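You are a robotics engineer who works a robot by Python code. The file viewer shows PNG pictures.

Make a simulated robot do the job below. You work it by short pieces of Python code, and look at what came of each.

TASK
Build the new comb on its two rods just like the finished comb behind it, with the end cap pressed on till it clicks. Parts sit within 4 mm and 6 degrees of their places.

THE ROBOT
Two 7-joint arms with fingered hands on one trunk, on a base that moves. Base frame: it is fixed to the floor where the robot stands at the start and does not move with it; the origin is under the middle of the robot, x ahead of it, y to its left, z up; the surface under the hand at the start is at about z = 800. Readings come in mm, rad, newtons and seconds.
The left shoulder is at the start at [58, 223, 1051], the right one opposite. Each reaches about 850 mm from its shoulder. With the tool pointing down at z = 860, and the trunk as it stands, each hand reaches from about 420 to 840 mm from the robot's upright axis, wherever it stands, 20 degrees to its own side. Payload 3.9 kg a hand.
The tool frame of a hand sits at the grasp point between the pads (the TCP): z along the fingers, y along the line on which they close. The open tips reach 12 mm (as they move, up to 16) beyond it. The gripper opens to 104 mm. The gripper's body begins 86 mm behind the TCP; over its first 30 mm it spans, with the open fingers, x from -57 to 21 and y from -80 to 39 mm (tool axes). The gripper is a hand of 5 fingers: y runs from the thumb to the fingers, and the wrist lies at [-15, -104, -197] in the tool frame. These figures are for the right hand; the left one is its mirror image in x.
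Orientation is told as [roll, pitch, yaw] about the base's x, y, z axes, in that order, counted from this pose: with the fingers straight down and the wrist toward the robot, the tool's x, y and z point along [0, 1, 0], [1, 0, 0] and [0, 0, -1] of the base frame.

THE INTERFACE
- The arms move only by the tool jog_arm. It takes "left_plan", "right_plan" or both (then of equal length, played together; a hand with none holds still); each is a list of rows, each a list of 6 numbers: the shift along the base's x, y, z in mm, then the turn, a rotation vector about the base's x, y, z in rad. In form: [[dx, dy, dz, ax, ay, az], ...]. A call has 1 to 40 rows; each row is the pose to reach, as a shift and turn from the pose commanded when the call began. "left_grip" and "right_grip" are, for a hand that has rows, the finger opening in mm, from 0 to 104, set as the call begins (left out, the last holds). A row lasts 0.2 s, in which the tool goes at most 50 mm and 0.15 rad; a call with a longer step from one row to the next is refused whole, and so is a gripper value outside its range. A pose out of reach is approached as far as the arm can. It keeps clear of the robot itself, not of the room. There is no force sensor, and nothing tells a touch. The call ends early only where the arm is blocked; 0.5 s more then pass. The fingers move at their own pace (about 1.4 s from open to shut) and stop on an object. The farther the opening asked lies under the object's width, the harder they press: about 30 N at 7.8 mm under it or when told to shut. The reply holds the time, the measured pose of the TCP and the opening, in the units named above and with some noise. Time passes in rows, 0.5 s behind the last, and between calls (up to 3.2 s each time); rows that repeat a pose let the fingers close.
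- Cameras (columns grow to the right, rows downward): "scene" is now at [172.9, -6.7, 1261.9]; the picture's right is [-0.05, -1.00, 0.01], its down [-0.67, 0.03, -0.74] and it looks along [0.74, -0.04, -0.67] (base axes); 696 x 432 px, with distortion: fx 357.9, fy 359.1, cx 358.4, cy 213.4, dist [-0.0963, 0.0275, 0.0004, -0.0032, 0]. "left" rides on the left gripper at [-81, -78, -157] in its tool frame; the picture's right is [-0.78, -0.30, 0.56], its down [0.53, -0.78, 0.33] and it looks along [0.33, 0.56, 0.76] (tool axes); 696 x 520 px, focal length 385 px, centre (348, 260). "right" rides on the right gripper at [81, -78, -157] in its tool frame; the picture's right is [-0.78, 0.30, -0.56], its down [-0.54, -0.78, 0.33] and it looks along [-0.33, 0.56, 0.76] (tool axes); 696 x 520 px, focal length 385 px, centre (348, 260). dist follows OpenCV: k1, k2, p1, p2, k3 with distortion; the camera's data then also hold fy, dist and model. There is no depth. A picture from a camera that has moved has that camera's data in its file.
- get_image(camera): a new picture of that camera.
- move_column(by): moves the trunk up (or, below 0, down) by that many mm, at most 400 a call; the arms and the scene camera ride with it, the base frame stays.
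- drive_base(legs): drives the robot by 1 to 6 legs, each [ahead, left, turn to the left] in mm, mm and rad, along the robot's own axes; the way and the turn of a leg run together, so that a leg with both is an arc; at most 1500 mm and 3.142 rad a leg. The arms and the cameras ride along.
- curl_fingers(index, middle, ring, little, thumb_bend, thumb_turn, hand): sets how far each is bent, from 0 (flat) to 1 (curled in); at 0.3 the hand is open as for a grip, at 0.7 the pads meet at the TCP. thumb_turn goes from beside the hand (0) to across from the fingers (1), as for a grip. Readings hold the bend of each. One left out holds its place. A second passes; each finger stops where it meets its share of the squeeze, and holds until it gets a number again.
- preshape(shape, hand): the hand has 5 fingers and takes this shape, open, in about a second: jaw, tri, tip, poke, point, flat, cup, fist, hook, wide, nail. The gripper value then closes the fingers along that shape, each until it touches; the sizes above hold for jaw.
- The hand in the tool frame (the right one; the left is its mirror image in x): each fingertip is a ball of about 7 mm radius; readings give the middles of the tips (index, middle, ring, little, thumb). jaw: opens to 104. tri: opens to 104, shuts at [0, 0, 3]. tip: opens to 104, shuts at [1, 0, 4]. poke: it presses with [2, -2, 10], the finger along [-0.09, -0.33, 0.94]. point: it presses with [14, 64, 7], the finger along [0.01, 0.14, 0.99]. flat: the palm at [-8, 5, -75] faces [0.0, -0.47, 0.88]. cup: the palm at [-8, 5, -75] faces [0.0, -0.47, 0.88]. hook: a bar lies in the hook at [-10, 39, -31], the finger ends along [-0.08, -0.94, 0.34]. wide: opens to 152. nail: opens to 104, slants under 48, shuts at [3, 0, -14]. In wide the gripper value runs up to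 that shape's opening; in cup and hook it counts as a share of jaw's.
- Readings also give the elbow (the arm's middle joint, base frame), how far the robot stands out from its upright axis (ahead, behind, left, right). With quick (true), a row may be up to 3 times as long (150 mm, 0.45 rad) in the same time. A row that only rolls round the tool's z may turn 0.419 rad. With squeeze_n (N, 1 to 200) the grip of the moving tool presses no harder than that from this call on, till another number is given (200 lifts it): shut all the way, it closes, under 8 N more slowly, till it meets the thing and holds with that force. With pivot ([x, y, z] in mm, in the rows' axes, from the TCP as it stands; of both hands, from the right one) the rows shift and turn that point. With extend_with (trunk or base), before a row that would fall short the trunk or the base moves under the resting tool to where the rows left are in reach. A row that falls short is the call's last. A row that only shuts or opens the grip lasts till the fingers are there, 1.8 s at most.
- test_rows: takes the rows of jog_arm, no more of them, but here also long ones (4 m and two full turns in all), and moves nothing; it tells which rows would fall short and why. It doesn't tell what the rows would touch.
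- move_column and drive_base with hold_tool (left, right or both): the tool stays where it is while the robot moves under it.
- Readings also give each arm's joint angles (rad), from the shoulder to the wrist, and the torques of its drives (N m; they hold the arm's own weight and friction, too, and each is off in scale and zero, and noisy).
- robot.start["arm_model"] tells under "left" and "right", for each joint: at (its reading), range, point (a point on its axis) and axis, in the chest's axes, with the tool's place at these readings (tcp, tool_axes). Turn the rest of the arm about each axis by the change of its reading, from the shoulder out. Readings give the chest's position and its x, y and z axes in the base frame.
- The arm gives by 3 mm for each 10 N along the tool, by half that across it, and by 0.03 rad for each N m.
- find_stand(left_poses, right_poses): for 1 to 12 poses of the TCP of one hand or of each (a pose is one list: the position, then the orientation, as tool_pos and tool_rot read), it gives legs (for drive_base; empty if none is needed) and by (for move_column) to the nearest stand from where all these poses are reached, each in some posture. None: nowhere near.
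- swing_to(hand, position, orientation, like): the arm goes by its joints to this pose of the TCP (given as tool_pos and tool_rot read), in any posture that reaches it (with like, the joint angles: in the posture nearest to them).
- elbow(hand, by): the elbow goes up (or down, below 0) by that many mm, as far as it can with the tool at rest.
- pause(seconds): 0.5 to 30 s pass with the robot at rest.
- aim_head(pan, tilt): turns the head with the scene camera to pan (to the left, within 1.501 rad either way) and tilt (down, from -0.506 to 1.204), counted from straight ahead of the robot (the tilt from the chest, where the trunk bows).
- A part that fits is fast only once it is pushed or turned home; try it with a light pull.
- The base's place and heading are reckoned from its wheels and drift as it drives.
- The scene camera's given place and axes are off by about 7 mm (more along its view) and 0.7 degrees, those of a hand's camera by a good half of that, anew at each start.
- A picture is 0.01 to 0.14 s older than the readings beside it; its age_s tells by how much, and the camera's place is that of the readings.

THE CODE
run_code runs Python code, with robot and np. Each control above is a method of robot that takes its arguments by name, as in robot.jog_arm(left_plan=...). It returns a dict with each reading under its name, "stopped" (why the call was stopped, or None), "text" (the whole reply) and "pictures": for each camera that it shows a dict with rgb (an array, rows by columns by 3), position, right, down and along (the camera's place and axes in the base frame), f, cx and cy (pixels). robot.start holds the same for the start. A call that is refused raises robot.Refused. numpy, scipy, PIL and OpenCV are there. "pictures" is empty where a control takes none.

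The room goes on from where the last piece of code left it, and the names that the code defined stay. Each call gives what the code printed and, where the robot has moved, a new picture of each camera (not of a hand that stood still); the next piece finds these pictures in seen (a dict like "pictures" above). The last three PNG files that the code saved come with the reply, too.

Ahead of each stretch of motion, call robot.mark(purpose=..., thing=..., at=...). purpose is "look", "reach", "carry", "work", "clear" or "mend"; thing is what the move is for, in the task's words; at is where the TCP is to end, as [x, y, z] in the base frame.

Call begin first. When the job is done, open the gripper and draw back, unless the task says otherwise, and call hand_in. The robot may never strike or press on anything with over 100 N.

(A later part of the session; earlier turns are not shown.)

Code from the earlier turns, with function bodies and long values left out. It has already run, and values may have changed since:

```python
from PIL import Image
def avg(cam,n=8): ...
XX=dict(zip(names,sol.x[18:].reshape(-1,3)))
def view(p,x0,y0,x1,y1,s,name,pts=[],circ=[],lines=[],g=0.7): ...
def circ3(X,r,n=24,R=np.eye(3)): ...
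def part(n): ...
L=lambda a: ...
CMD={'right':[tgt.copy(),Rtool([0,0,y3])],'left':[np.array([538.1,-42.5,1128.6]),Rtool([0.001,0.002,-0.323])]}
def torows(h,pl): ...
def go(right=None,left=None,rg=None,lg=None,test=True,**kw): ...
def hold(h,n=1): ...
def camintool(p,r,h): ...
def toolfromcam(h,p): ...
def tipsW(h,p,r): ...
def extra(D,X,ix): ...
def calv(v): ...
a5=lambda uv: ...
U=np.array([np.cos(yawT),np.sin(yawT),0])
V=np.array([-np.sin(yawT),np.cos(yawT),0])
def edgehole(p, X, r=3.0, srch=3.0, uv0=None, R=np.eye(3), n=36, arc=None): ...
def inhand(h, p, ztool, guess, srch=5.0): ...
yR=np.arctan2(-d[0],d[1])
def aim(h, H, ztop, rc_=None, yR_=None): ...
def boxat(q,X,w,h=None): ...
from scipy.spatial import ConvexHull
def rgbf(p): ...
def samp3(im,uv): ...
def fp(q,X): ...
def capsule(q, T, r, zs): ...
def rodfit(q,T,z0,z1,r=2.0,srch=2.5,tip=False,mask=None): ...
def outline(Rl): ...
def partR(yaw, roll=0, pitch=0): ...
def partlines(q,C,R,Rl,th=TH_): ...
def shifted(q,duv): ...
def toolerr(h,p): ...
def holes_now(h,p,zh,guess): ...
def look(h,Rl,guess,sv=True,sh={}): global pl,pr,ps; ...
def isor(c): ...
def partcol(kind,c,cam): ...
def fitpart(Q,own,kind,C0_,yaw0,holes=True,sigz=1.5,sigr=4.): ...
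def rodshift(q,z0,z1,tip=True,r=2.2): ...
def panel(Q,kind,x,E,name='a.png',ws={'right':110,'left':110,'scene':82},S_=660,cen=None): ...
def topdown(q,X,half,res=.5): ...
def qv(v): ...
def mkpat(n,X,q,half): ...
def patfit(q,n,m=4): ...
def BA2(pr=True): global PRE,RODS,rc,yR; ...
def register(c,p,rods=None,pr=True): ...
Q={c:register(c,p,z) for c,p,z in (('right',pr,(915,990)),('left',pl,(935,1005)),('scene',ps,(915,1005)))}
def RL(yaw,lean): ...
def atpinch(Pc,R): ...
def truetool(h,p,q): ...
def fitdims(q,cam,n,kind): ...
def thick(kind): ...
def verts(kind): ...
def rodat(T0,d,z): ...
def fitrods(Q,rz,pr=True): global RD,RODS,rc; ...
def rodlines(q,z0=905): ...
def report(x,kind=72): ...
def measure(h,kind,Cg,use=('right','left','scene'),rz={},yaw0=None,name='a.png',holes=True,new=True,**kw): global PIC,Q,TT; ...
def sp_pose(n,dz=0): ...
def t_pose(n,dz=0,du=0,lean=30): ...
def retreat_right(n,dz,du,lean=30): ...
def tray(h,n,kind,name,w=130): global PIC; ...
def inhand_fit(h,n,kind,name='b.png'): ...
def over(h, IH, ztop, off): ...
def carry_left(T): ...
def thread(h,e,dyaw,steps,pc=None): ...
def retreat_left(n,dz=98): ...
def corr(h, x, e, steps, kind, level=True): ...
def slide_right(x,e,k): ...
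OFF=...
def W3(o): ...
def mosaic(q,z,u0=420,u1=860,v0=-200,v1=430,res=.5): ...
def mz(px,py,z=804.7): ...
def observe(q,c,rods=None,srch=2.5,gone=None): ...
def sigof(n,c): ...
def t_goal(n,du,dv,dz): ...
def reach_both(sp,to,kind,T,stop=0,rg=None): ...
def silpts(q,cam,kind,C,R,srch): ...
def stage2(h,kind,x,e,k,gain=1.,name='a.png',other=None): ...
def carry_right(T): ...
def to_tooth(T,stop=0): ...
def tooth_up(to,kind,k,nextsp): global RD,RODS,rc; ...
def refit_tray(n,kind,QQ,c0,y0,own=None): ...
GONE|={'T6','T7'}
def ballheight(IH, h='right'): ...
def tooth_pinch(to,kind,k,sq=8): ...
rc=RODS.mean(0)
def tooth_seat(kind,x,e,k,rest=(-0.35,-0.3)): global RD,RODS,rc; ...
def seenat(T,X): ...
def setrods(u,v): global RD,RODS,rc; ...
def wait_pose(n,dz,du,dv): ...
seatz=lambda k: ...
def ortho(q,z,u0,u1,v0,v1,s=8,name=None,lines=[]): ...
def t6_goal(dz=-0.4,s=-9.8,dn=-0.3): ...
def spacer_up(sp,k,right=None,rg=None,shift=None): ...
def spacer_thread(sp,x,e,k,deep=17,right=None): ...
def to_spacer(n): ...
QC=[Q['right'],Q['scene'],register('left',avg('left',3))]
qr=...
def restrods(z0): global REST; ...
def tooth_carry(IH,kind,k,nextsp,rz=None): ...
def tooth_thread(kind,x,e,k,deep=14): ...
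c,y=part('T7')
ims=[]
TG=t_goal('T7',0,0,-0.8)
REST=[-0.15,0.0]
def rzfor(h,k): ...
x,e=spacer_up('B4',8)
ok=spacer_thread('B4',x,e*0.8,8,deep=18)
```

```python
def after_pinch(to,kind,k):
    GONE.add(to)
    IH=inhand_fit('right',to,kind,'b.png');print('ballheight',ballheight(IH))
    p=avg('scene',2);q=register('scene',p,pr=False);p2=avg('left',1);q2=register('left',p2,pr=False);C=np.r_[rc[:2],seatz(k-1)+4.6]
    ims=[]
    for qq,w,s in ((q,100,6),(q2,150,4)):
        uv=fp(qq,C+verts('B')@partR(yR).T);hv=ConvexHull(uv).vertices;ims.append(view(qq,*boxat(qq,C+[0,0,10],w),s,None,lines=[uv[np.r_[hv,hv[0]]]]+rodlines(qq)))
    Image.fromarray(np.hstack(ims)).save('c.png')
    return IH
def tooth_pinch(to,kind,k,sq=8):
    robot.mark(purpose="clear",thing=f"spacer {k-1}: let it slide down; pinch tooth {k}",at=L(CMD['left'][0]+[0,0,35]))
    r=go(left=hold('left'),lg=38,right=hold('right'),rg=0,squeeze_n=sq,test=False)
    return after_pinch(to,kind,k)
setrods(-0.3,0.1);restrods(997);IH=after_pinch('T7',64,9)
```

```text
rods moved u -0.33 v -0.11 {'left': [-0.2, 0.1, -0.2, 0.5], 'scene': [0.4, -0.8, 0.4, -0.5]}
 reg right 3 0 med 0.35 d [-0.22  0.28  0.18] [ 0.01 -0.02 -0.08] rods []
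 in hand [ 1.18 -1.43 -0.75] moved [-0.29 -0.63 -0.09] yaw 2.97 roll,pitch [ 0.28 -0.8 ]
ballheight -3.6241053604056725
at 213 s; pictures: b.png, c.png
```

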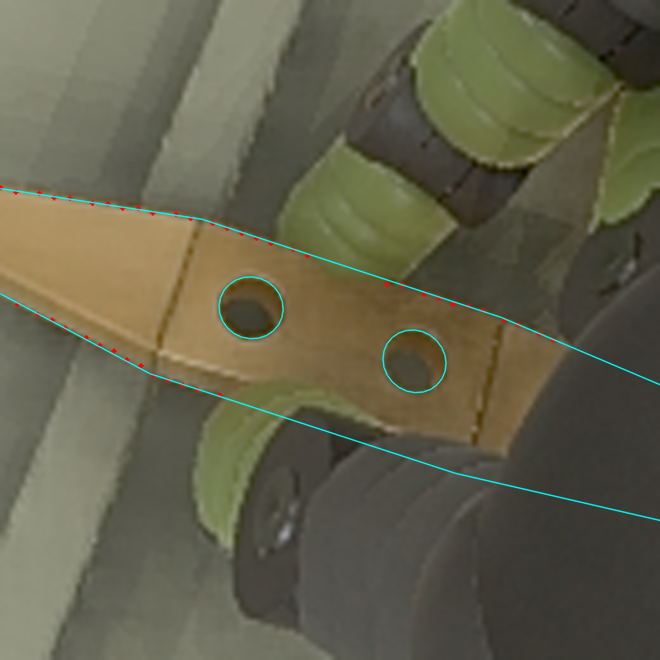

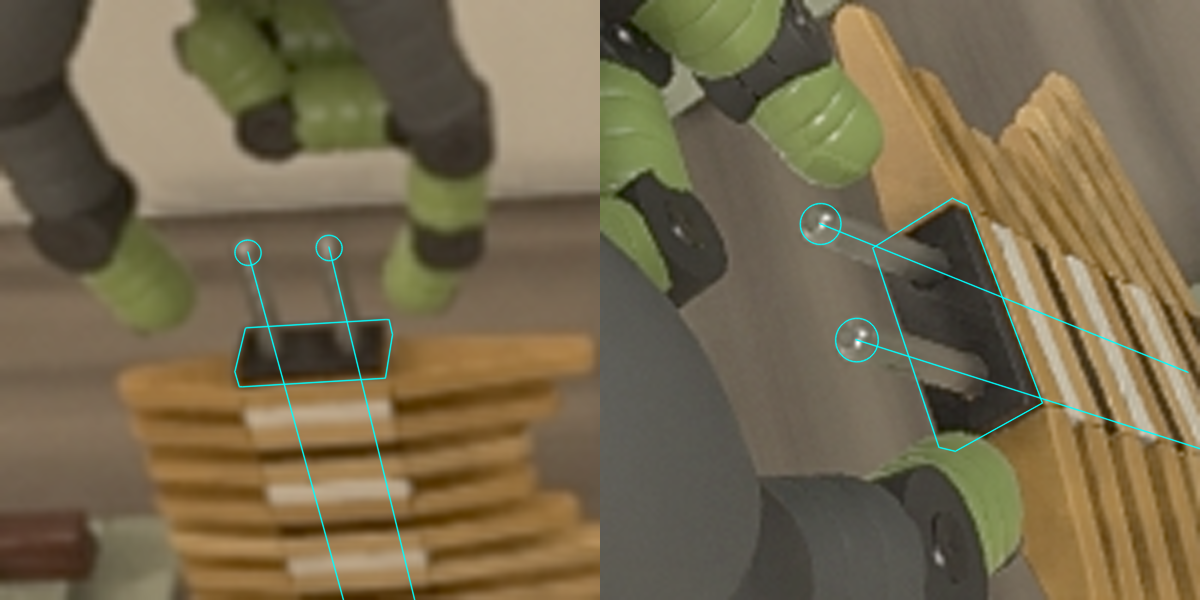

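```python
x,e=tooth_carry(IH,64,9,wait_pose('B1',150,-52,-43))
print(e)
```

```text
right rows 13 cmd [ 574.94   14.72 1025.92] err [-1.64  0.68  0.78] rot err [-0.11  0.21 -0.11] gap 7.3 tips [[0.4, 11.0, 4.2], [-9.2, -1.6, -57.2], [1.1, -13.4, 3.5]]
left rows 13 cmd [634.84 158.28 971.91] err [-0.64  0.62 -2.71] rot err [-0.37 -0.11 -0.06] gap 39.4 tips [[-0.4, 26.4, 3.9], [7.9, -4.3, -47.3], [0.0, -26.9, 2.4]]
 reg right 5 0 med 0.10 d [0.1  0.   0.53] [ 0.06  0.03 -0.04] rods []
 reg left 10 0 med 0.19 d [0.41 0.06 0.73] [-0.06  0.13 -0.01] rods []
 reg scene 17 0 med 0.13 d [-0.   -0.04 -0.02] [ 0.   -0.01 -0.03] rods []
 part: underside off u -0.90 v 0.95 z 1021.6, top z 1027.6, yaw -1.97 roll 1.5 pitch -1.6 grow [ 0.04 -0.11 -0.04]
 tool true-cmd uvz [-0.32  0.01  0.36] part in tool [ 1.67 -0.89 -0.64] {'right': 105, 'left': 73, 'scene': 72}
[-0.6   1.16  0.  ]
at 217 s; pictures: scene, right, left, a.png
```

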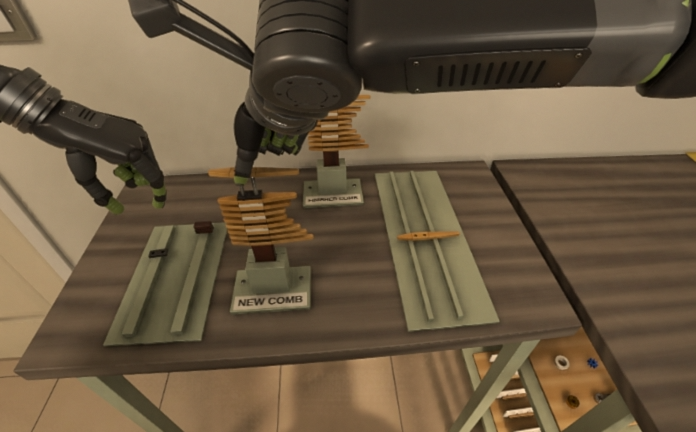

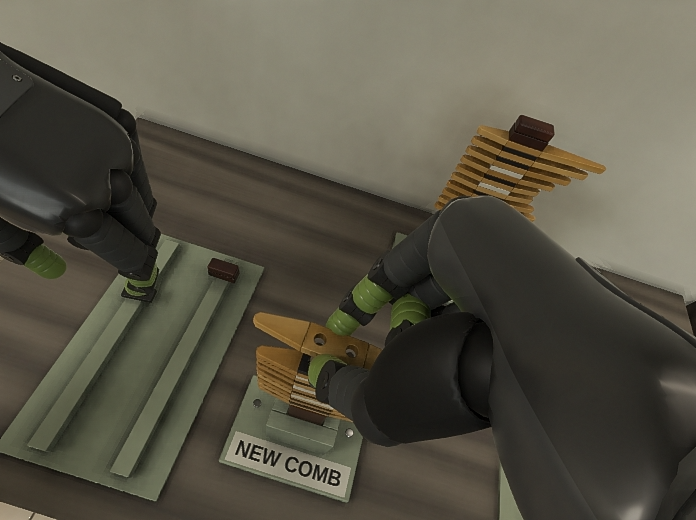

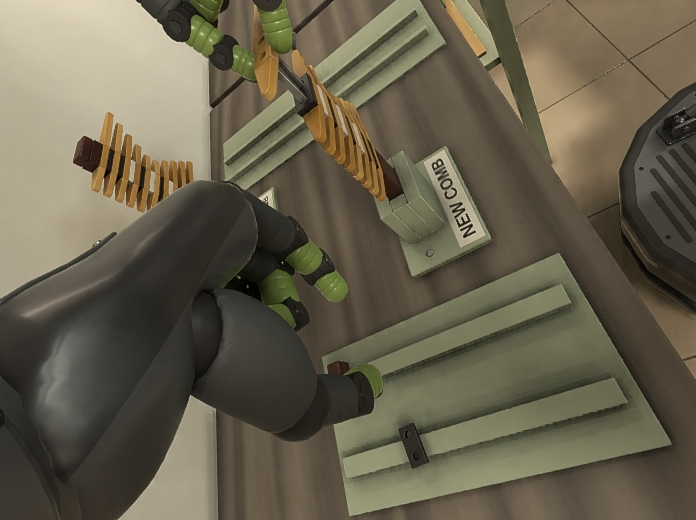

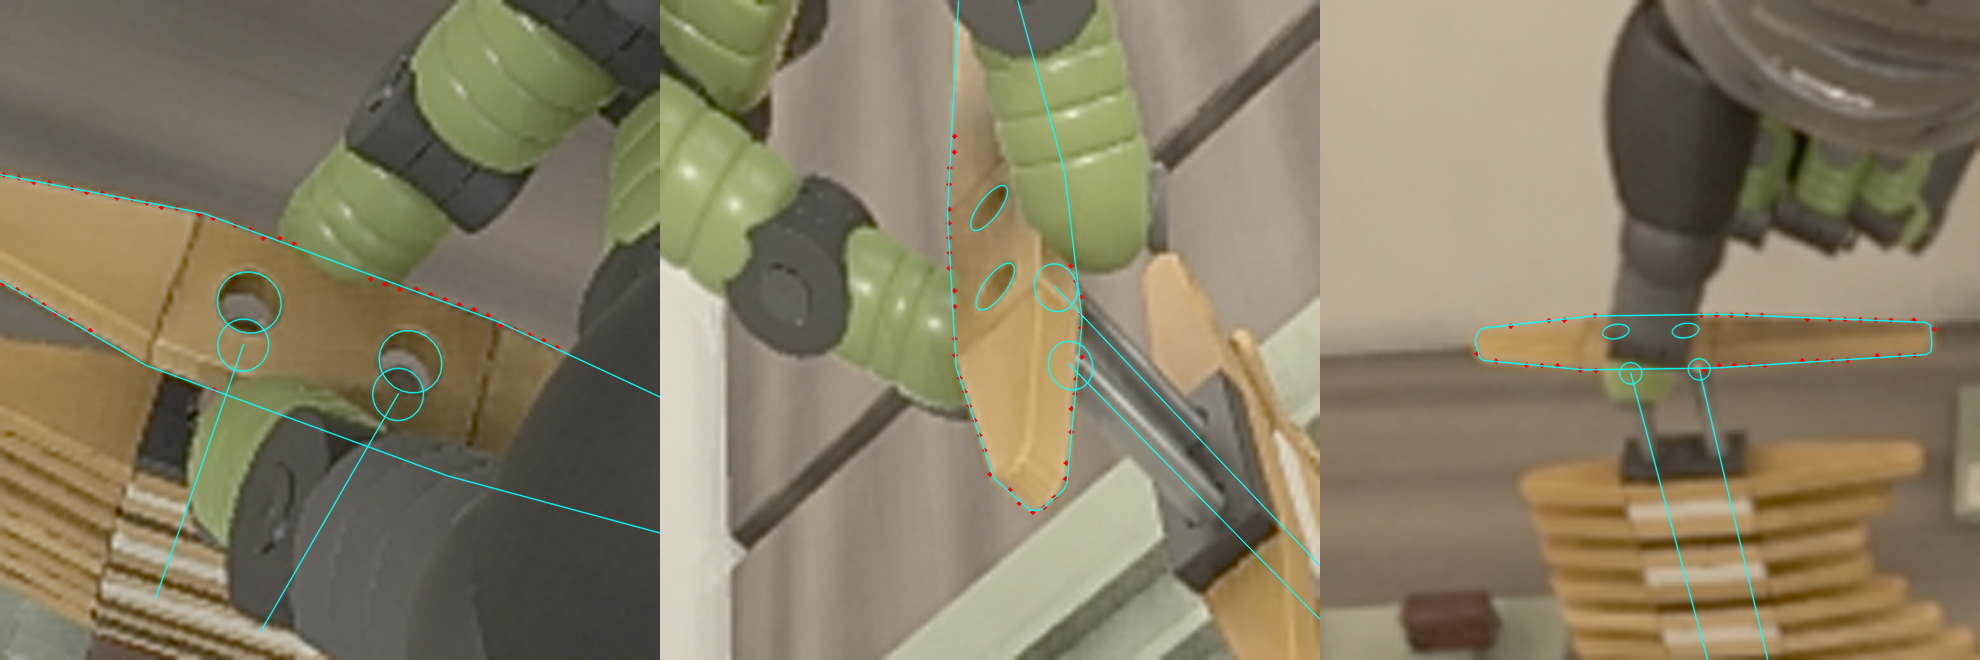

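```python
ok,x,e=tooth_thread(64,x,(-0.2*U+0.8*V)/0.7,9,deep=16)
if ok: x,e=tooth_seat(64,x,e,9,rest=REST)
```

```text
right rows 7 cmd [ 574.95   14.05 1009.98] err [-0.65  0.95 -0.68] rot err [-0.01 -0.08 -0.14] gap 6.5 tips [[0.4, 11.0, 4.2], [-9.2, -1.6, -57.2], [-0.2, -13.0, 3.5]]
 reg right 5 0 med 0.17 d [ 0.27  0.12 -0.21] [0.   0.07 0.  ] rods []
 reg left 10 0 med 0.20 d [0.45 0.04 0.59] [-0.06  0.14 -0.03] rods []
 reg scene 17 0 med 0.18 d [-0.01 -0.03 -0.01] [-0.   -0.01 -0.03] rods []
 part: underside off u 0.40 v -0.22 z 1005.5, top z 1011.5, yaw 1.84 roll 3.8 pitch 0.2 grow [-0.1   0.03  0.16]
 tool true-cmd uvz [ 0.88 -0.39  0.31] part in tool [ 1.71 -0.65 -0.54] {'right': 81, 'left': 59, 'scene': 62}
threaded True
right rows 3 cmd [574.79  13.91 996.32] err [-1.19 -0.21  1.28] rot err [-0.01 -0.08 -0.14] gap 6.5 tips [[0.4, 11.0, 4.2], [-9.2, -1.6, -57.2], [-0.2, -13.0, 3.5]]
right rows 1 cmd [574.79  13.91 996.32] err [-1.19 -0.11  1.58] rot err [-0.01 -0.08 -0.14] gap 17.1 tips [[0.1, 16.6, 3.8], [-8.6, -4.1, -48.1], [-0.1, -18.1, 2.9]]
 reg right 5 0 med 0.10 d [0.05 0.08 0.47] [ 0.05 -0.01 -0.06] rods []
 reg left 10 0 med 0.19 d [0.44 0.03 0.63] [-0.06  0.14 -0.02] rods []
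 reg scene 17 0 med 0.18 d [ 0.   -0.03 -0.03] [-0.   -0.01 -0.03] rods []
 part: underside off u 0.56 v 0.35 z 991.1, top z 997.1, yaw -0.17 roll 0.7 pitch 0.1 grow [-0.12 -0.   -0.06]
 tool true-cmd uvz [ 1.23 -0.02  1.01] part in tool [ 1.48 -1.07  0.87] {'right': 109, 'left': 71, 'scene': 39}
at 222 s; pictures: scene, right, b.png, c.png
```

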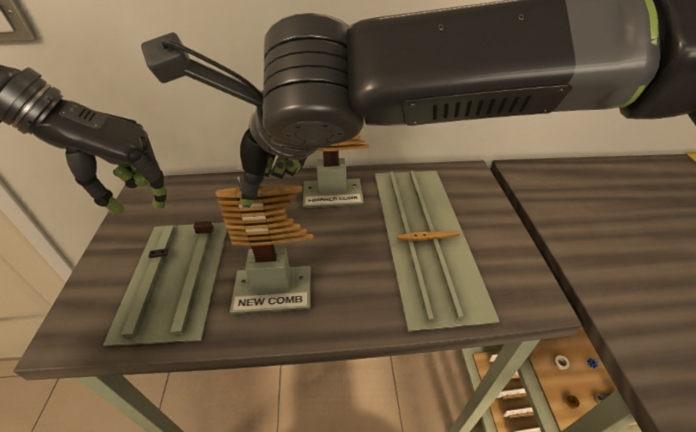

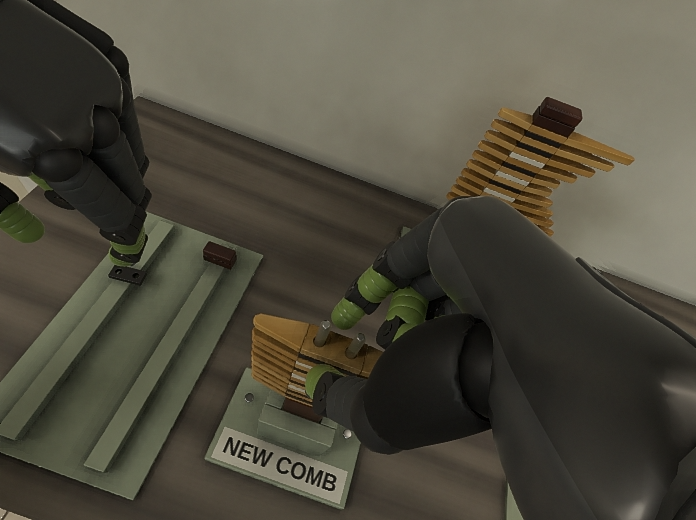

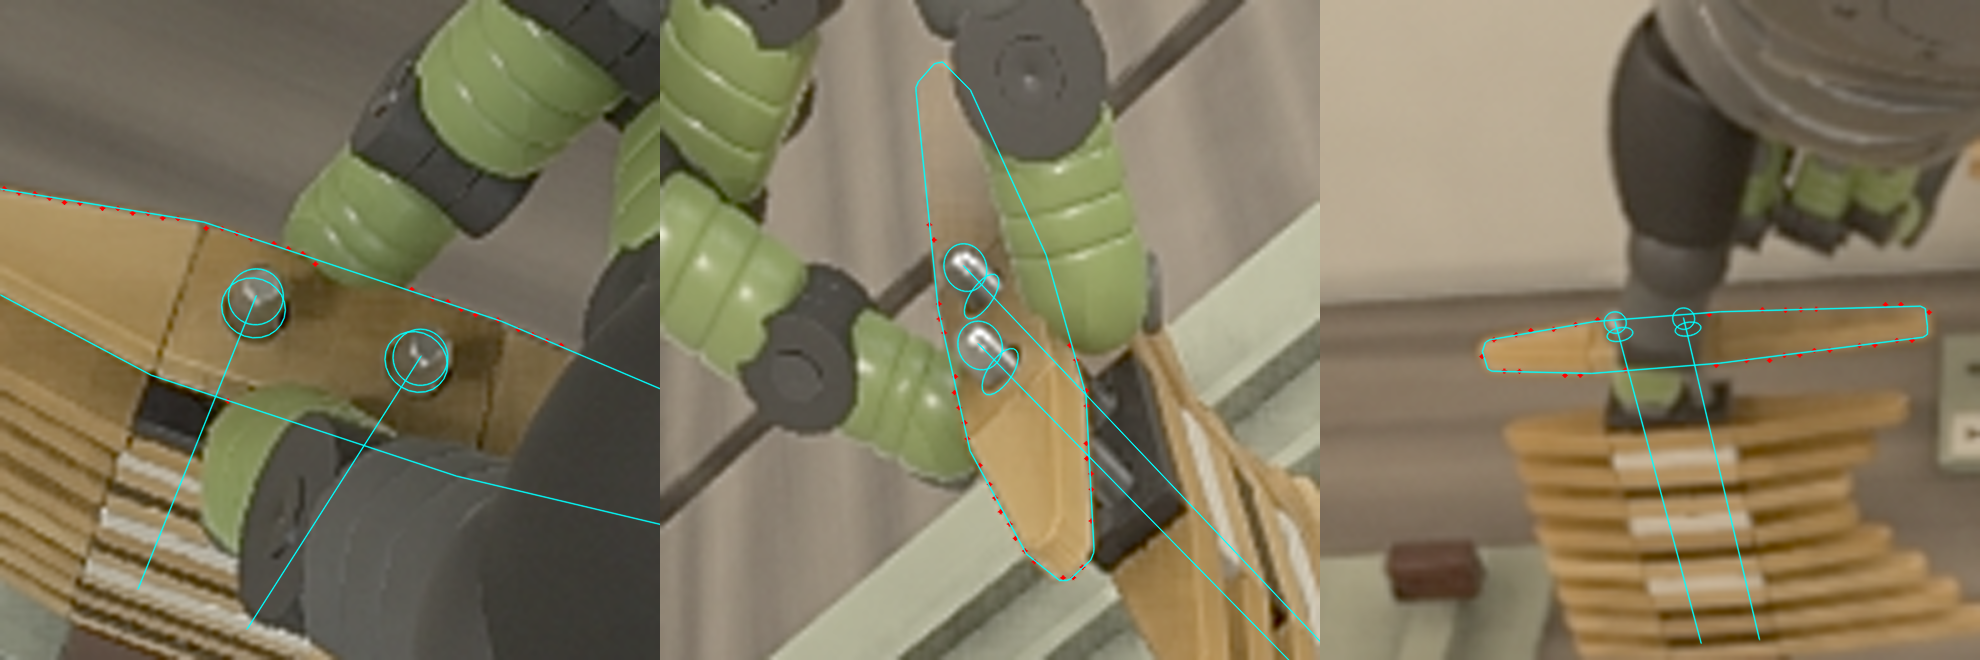

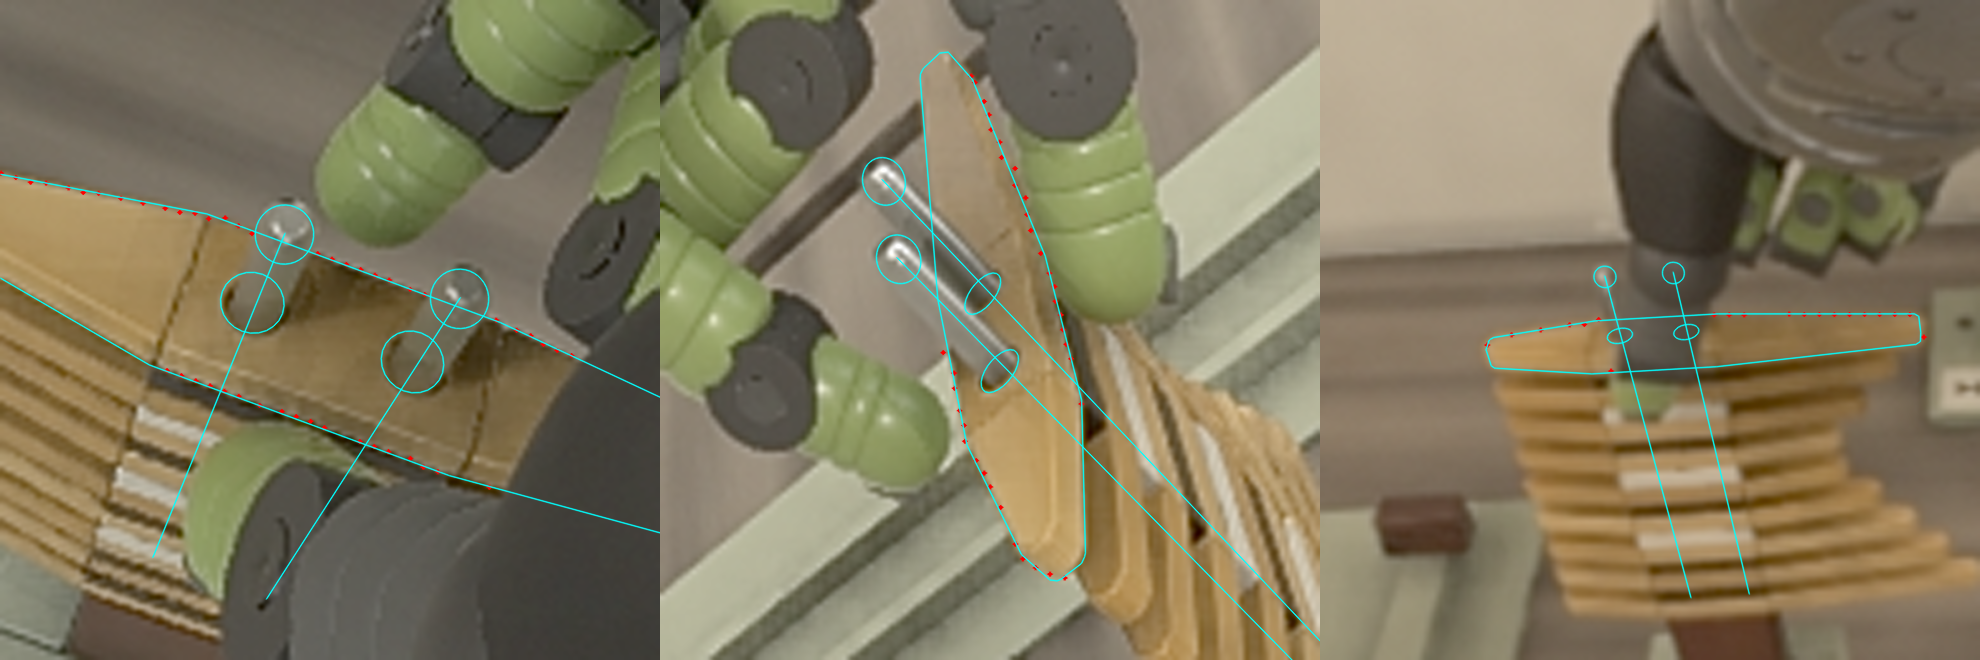

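```python
OFF['rt']=np.array([0.7,0.0,-0.1]);OFF['lt']=np.array([-0.1,-1.4,-0.5])
TG=t_goal('T4',0,0,-0.7)
etl,etr=reach_both('B1','T4',72,TG)
QC.append(register('left',avg('left',3)))
```

```text
right rows 14 cmd [ 569.97 -248.09  821.02] err [ 0.23 -0.61 -0.52] rot err [-0.22  0.12  0.13] gap 19.3 tips [[0.0, 15.7, 4.1], [-8.6, -4.1, -48.1], [-0.1, -18.1, 2.9]]
left rows 14 cmd [697.31 186.27 822.41] err [-2.01 -1.67 -2.51] rot err [-0.37 -0.11 -0.06] gap 39.4 tips [[-0.4, 26.4, 3.9], [7.9, -4.3, -47.3], [0.0, -26.9, 2.4]]
 reg left 8 0 med 0.19 d [-0.24  0.06  0.18] [-0.02 -0.02 -0.05] rods []
  left tool true-cmd uvz [-0.48 -2.22 -1.11] part mid in tool [ 0.36 -1.23  2.59]
 reg right 8 0 med 0.34 d [-0.56  0.24 -0.19] [0.16 0.   0.14] rods []
  right tool true-cmd uvz [ 0.29  0.23 -0.4 ] part mid in tool [0.52 0.01 2.29]
 reg left 8 0 med 0.18 d [-0.23  0.02  0.19] [-0.02 -0.02 -0.05] rods []
at 226 s; pictures: scene, right, left, c.png
```

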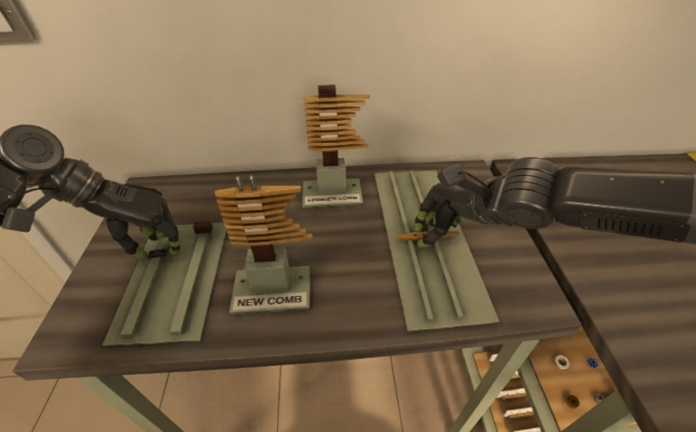

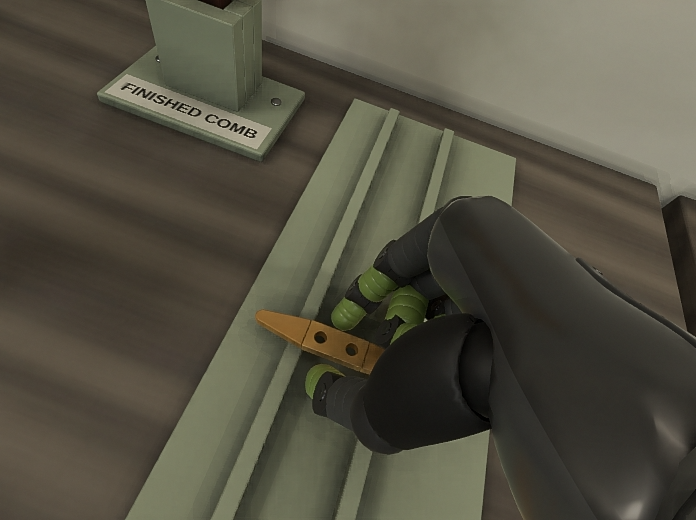

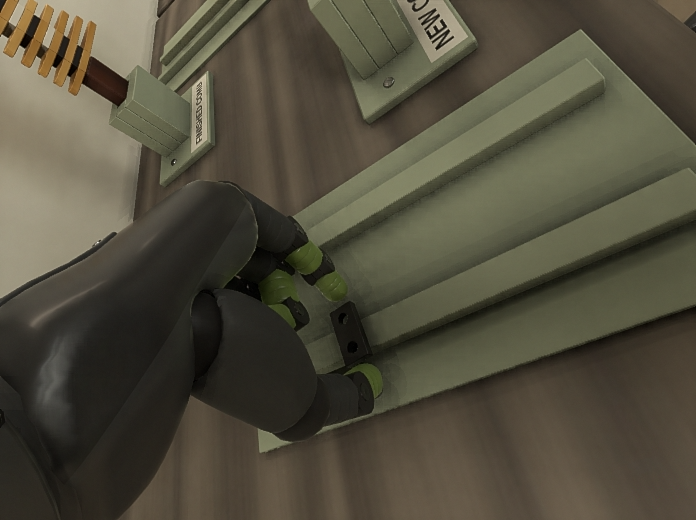

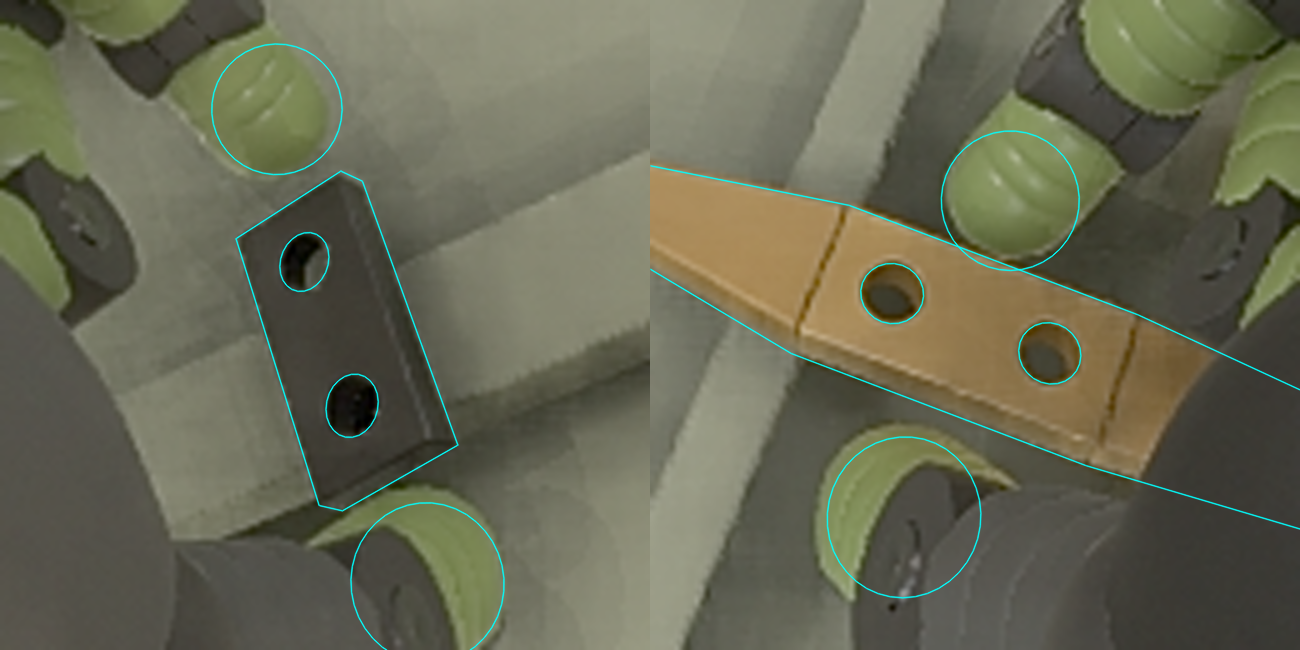

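```python
REST=[-0.2,0.0]
def rzfor(h,k): return {}
x,e=spacer_up('B1',9,shift=0.8*V)
x,e=measure('left','B',x[:3],use=('left','scene'),rz={'left':(999,1008),'scene':(1002,1011)},sigr=2,new=False,name='b.png')
```

```text
left rows 1 cmd [697.54 187.04 822.41] err [-2.14 -2.04 -2.61] rot err [-0.37 -0.11 -0.06] gap 27.4 tips [[0.0, 19.0, 4.1], [8.6, -2.8, -49.0], [-0.1, -21.6, 3.3]]
 reg left 6 0 med 0.20 d [-0.09  0.39  0.21] [ 0.06 -0.02 -0.11] rods []
 in hand [ 0.26 -0.62 -0.26] moved [-0.03 -0.12 -0.02] yaw -1.31 roll,pitch [-0.54 -0.54]
left rows 11 cmd [ 575.07   15.52 1026.04] err [ 0.33 -0.72 -1.74] rot err [-0.12 -0.05 -0.04] gap 27.1 tips [[0.0, 19.0, 4.1], [8.5, -1.7, -58.7], [-0.4, -21.2, 3.7]]
 reg left 8 0 med 0.14 d [ 0.77 -0.53  1.04] [-0.    0.11 -0.14] rods []
 reg scene 17 0 med 0.31 d [-0.01 -0.05  0.02] [ 0.   -0.01 -0.04] rods []
 part: underside off u 1.99 v -0.92 z 1019.3, top z 1024.3, yaw 1.81 roll -0.5 pitch -0.8 grow [-0.06  0.05]
 tool true-cmd uvz [ 0.85 -1.46 -1.73] part in tool [ 0.95 -0.27  0.06] {'left': 62, 'scene': 30}
 reg left 8 0 med 0.14 d [ 0.77 -0.53  1.04] [-0.    0.11 -0.14] rods []
 reg scene 17 0 med 0.31 d [-0.01 -0.05  0.02] [ 0.   -0.01 -0.04] rods []
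 rods moved u -1.48 v 1.41 {'left': [-0.3, 0.0, 0.7, -0.1], 'scene': [0.2, 0.0, 0.1, 0.0]}
 part: underside off u 3.35 v -2.54 z 1019.1, top z 1024.1, yaw 1.64 roll 0.8 pitch -0.3 grow [-0.01  0.15]
 tool true-cmd uvz [ 0.85 -1.46 -1.73] part in tool [ 1.13 -0.12  0.25] {'left': 58, 'scene': 31}
at 230 s; pictures: scene, left, a.png, b.png
```

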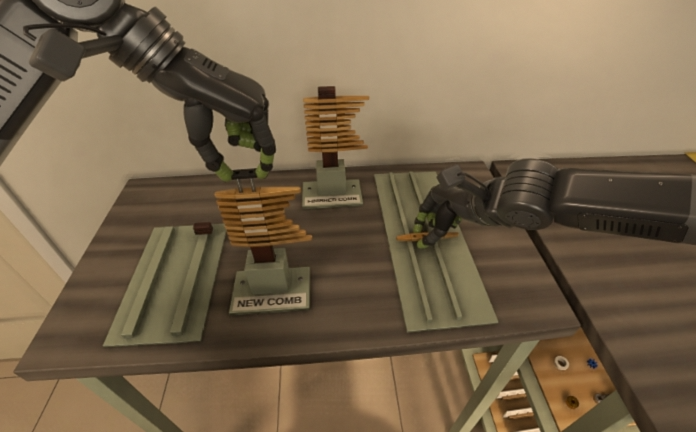

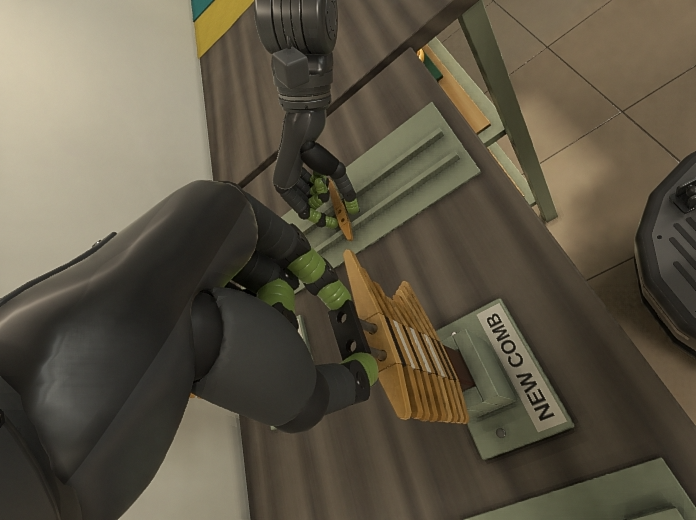

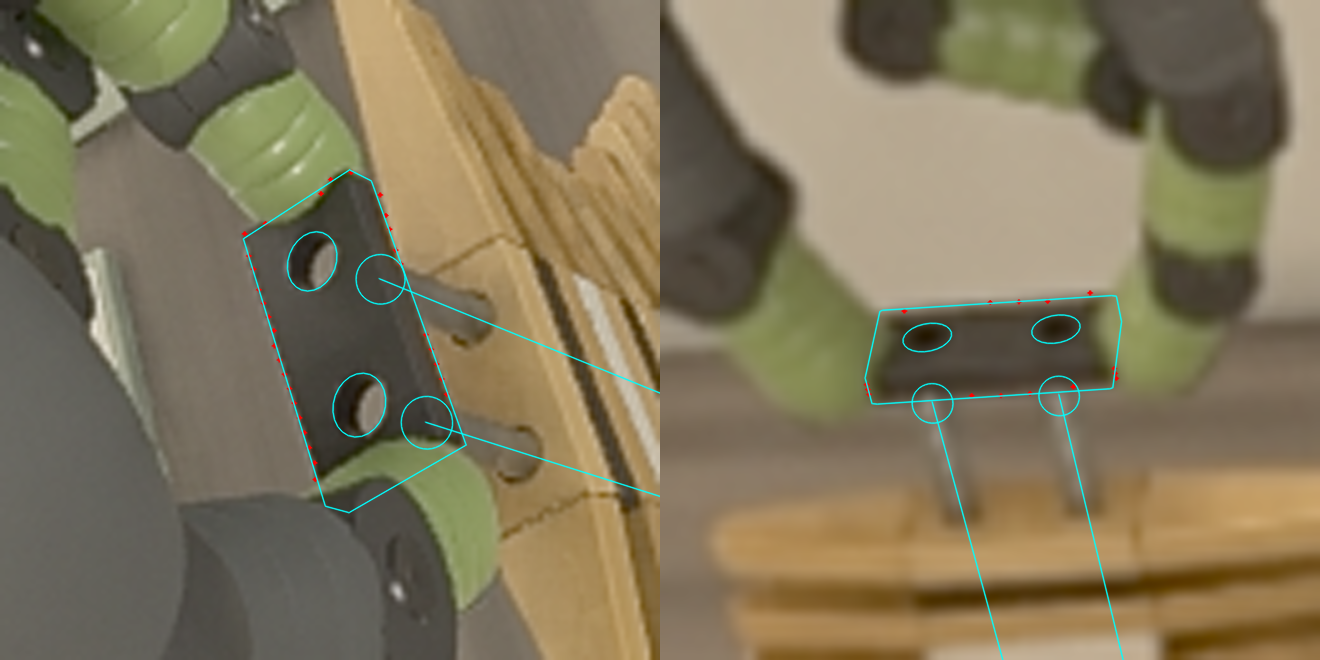

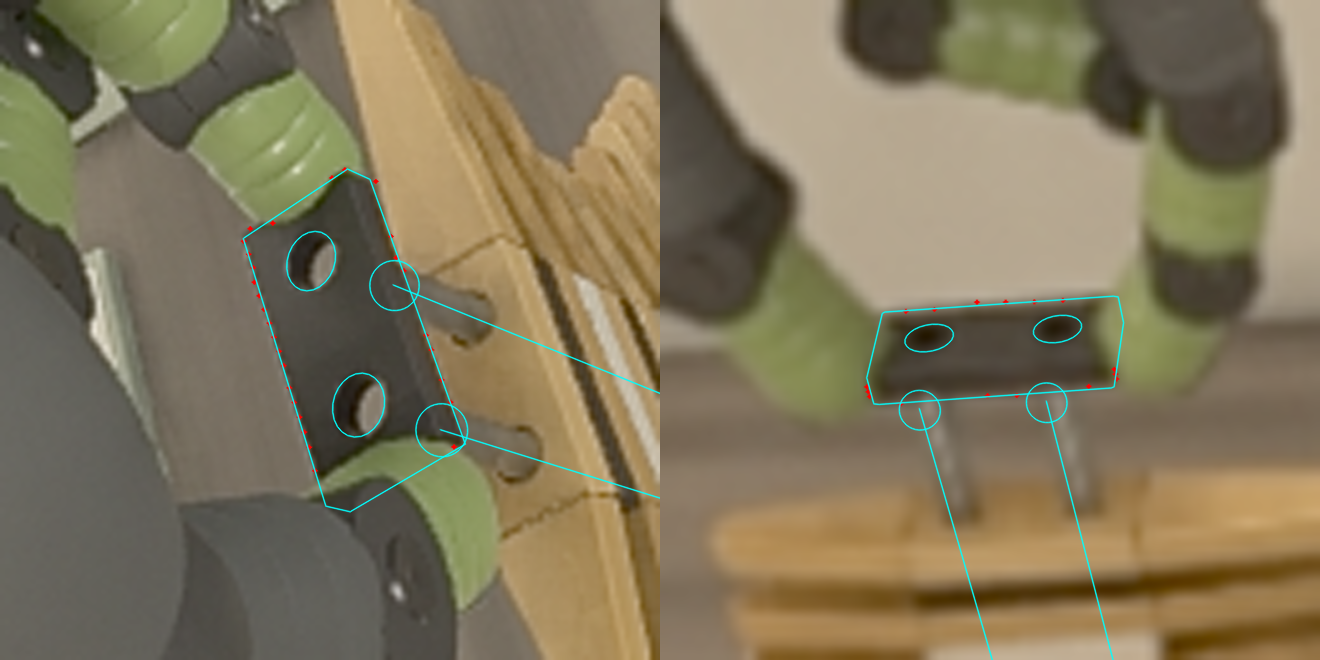

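```python
setrods(-0.2,0.0)
x,e=measure('left','B',x[:3],use=('left','scene'),rz={},sigr=2,new=False,name=None if False else 'b.png')
x,e=stage2('left','B',x,1.4*U-0.8*V,9,1.0)
print(e)
```

```text
reg left 8 0 med 0.14 d [ 0.77 -0.53  1.04] [-0.    0.11 -0.14] rods []
 reg scene 17 0 med 0.31 d [-0.01 -0.05  0.02] [ 0.   -0.01 -0.04] rods []
 part: underside off u 1.99 v -1.07 z 1019.2, top z 1024.2, yaw 1.81 roll 1.4 pitch -0.5 grow [-0.02  0.09]
 tool true-cmd uvz [ 0.85 -1.46 -1.73] part in tool [ 1.11 -0.16  0.15] {'left': 62, 'scene': 34}
left rows 3 cmd [ 574.01   16.72 1026.04] err [-0.01 -2.52 -0.04] rot err [-0.14 -0.1  -0.11] gap 27.1 tips [[0.0, 19.0, 4.1], [8.5, -1.7, -58.7], [-0.4, -21.2, 3.7]]
 reg left 9 0 med 0.28 d [0.93 0.05 0.93] [ 0.01  0.06 -0.07] rods []
 reg scene 16 0 med 0.30 d [-0.   -0.03 -0.04] [-0.   -0.01 -0.03] rods []
 part: underside off u -0.07 v -0.04 z 1020.4, top z 1025.4, yaw -0.98 roll -0.1 pitch 1.3 grow [-0.15  0.06]
 tool true-cmd uvz [ 0.26 -1.35 -0.88] part in tool [ 0.87 -0.4  -0.22] {'left': 65, 'scene': 33}
[-0.07 -0.02  0.  ]
at 231 s; pictures: scene, b.png, a.png
```

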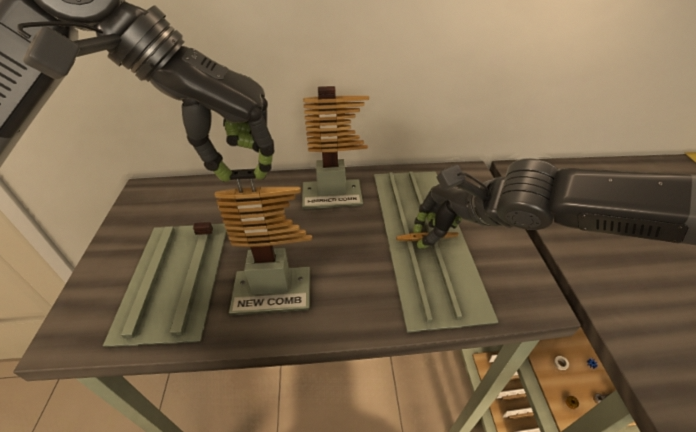

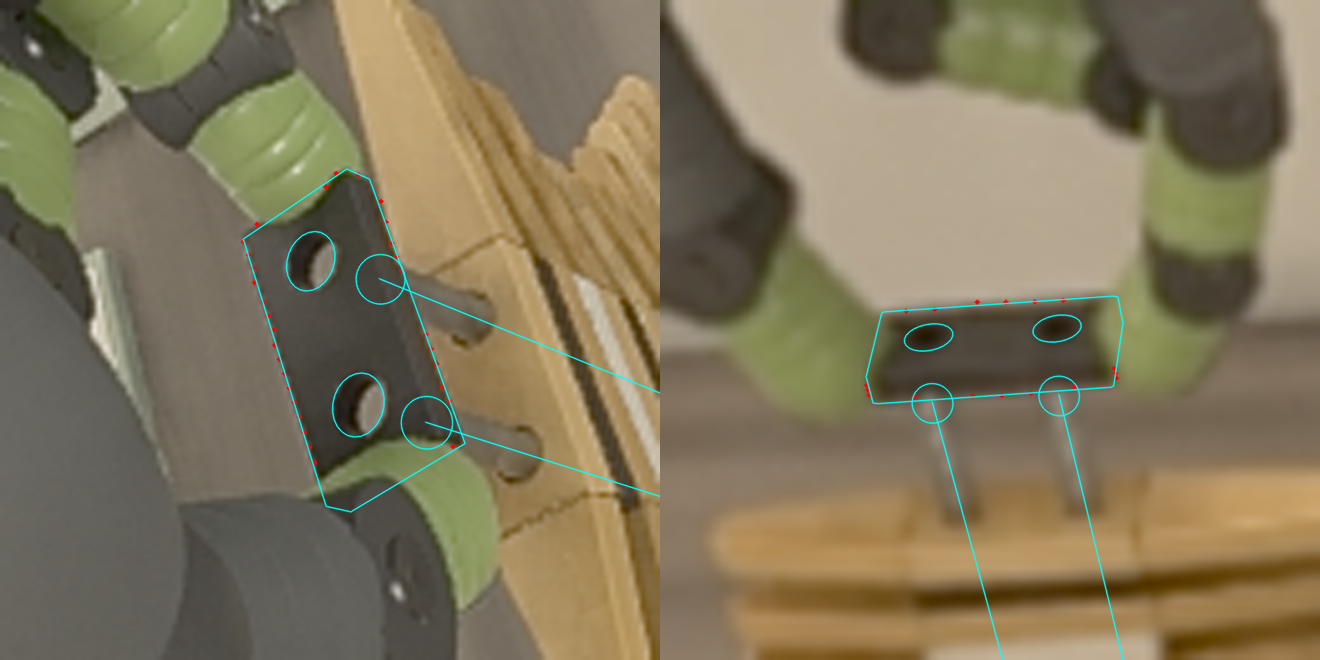

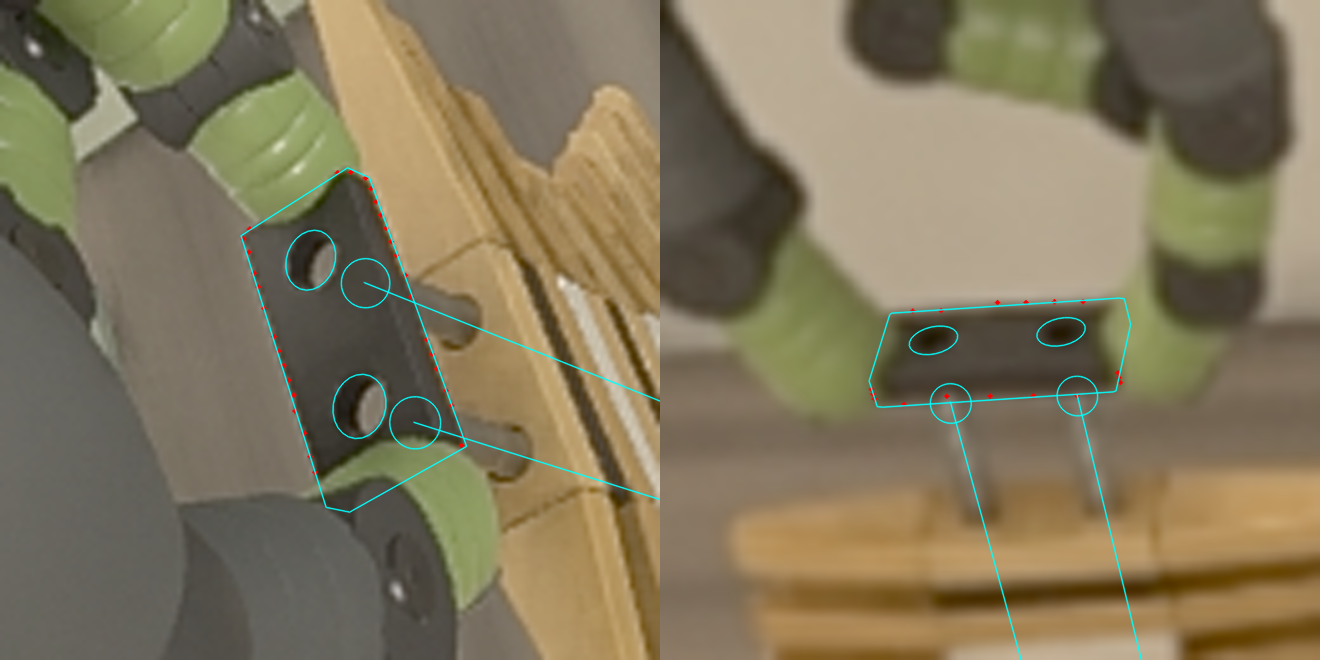

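```python
ok=spacer_thread('B1',x,e,9,deep=15)
if ok: IH=tooth_pinch('T4',72,10)
```

```text
left rows 6 cmd [ 574.04   16.73 1011.04] err [-0.34 -1.13 -1.84] rot err [-0.15  0.08 -0.18] gap 27.1 tips [[0.0, 19.0, 4.1], [8.5, -1.7, -58.7], [-0.4, -21.2, 3.7]]
 reg left 9 0 med 0.33 d [0.13 0.09 0.74] [-0.03 -0.03 -0.04] rods []
 reg scene 16 0 med 0.27 d [ 0.01 -0.05 -0.04] [ 0.   -0.01 -0.03] rods []
 part: underside off u -0.69 v 0.64 z 1004.8, top z 1009.8, yaw 1.31 roll 1.3 pitch -1.3 grow [-0.05  0.39]
 tool true-cmd uvz [-0.56 -0.56 -1.04] part in tool [ 1.18 -0.04  0.2 ] {'left': 69, 'scene': 18}
threaded True
right rows 1 cmd [ 569.97 -248.09  821.02] err [ 0.03 -0.81 -0.72] rot err [-0.11  0.09  0.13] gap 6.8 tips [[0.5, 11.0, 4.1], [-8.4, -4.1, -55.2], [-0.7, -12.9, 3.0]]
left rows 1 cmd [ 574.04   16.73 1011.04] err [-0.34 -1.13 -1.74] rot err [-0.15  0.08 -0.18] gap 37.9 tips [[1.0, 25.8, 4.5], [8.4, -4.4, -47.2], [-0.7, -26.7, 3.2]]
 reg right 6 0 med 0.08 d [-0.31 -0.44  0.01] [ 0.08 -0.05  0.06] rods []
 in hand [ 2.25 -0.55 -0.27] moved [-0.33  0.18  0.06] yaw 3.63 roll,pitch [-0.11 -1.44]
ballheight -3.6411183198903325
at 234 s; pictures: scene, right, left, b.png, c.png
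```

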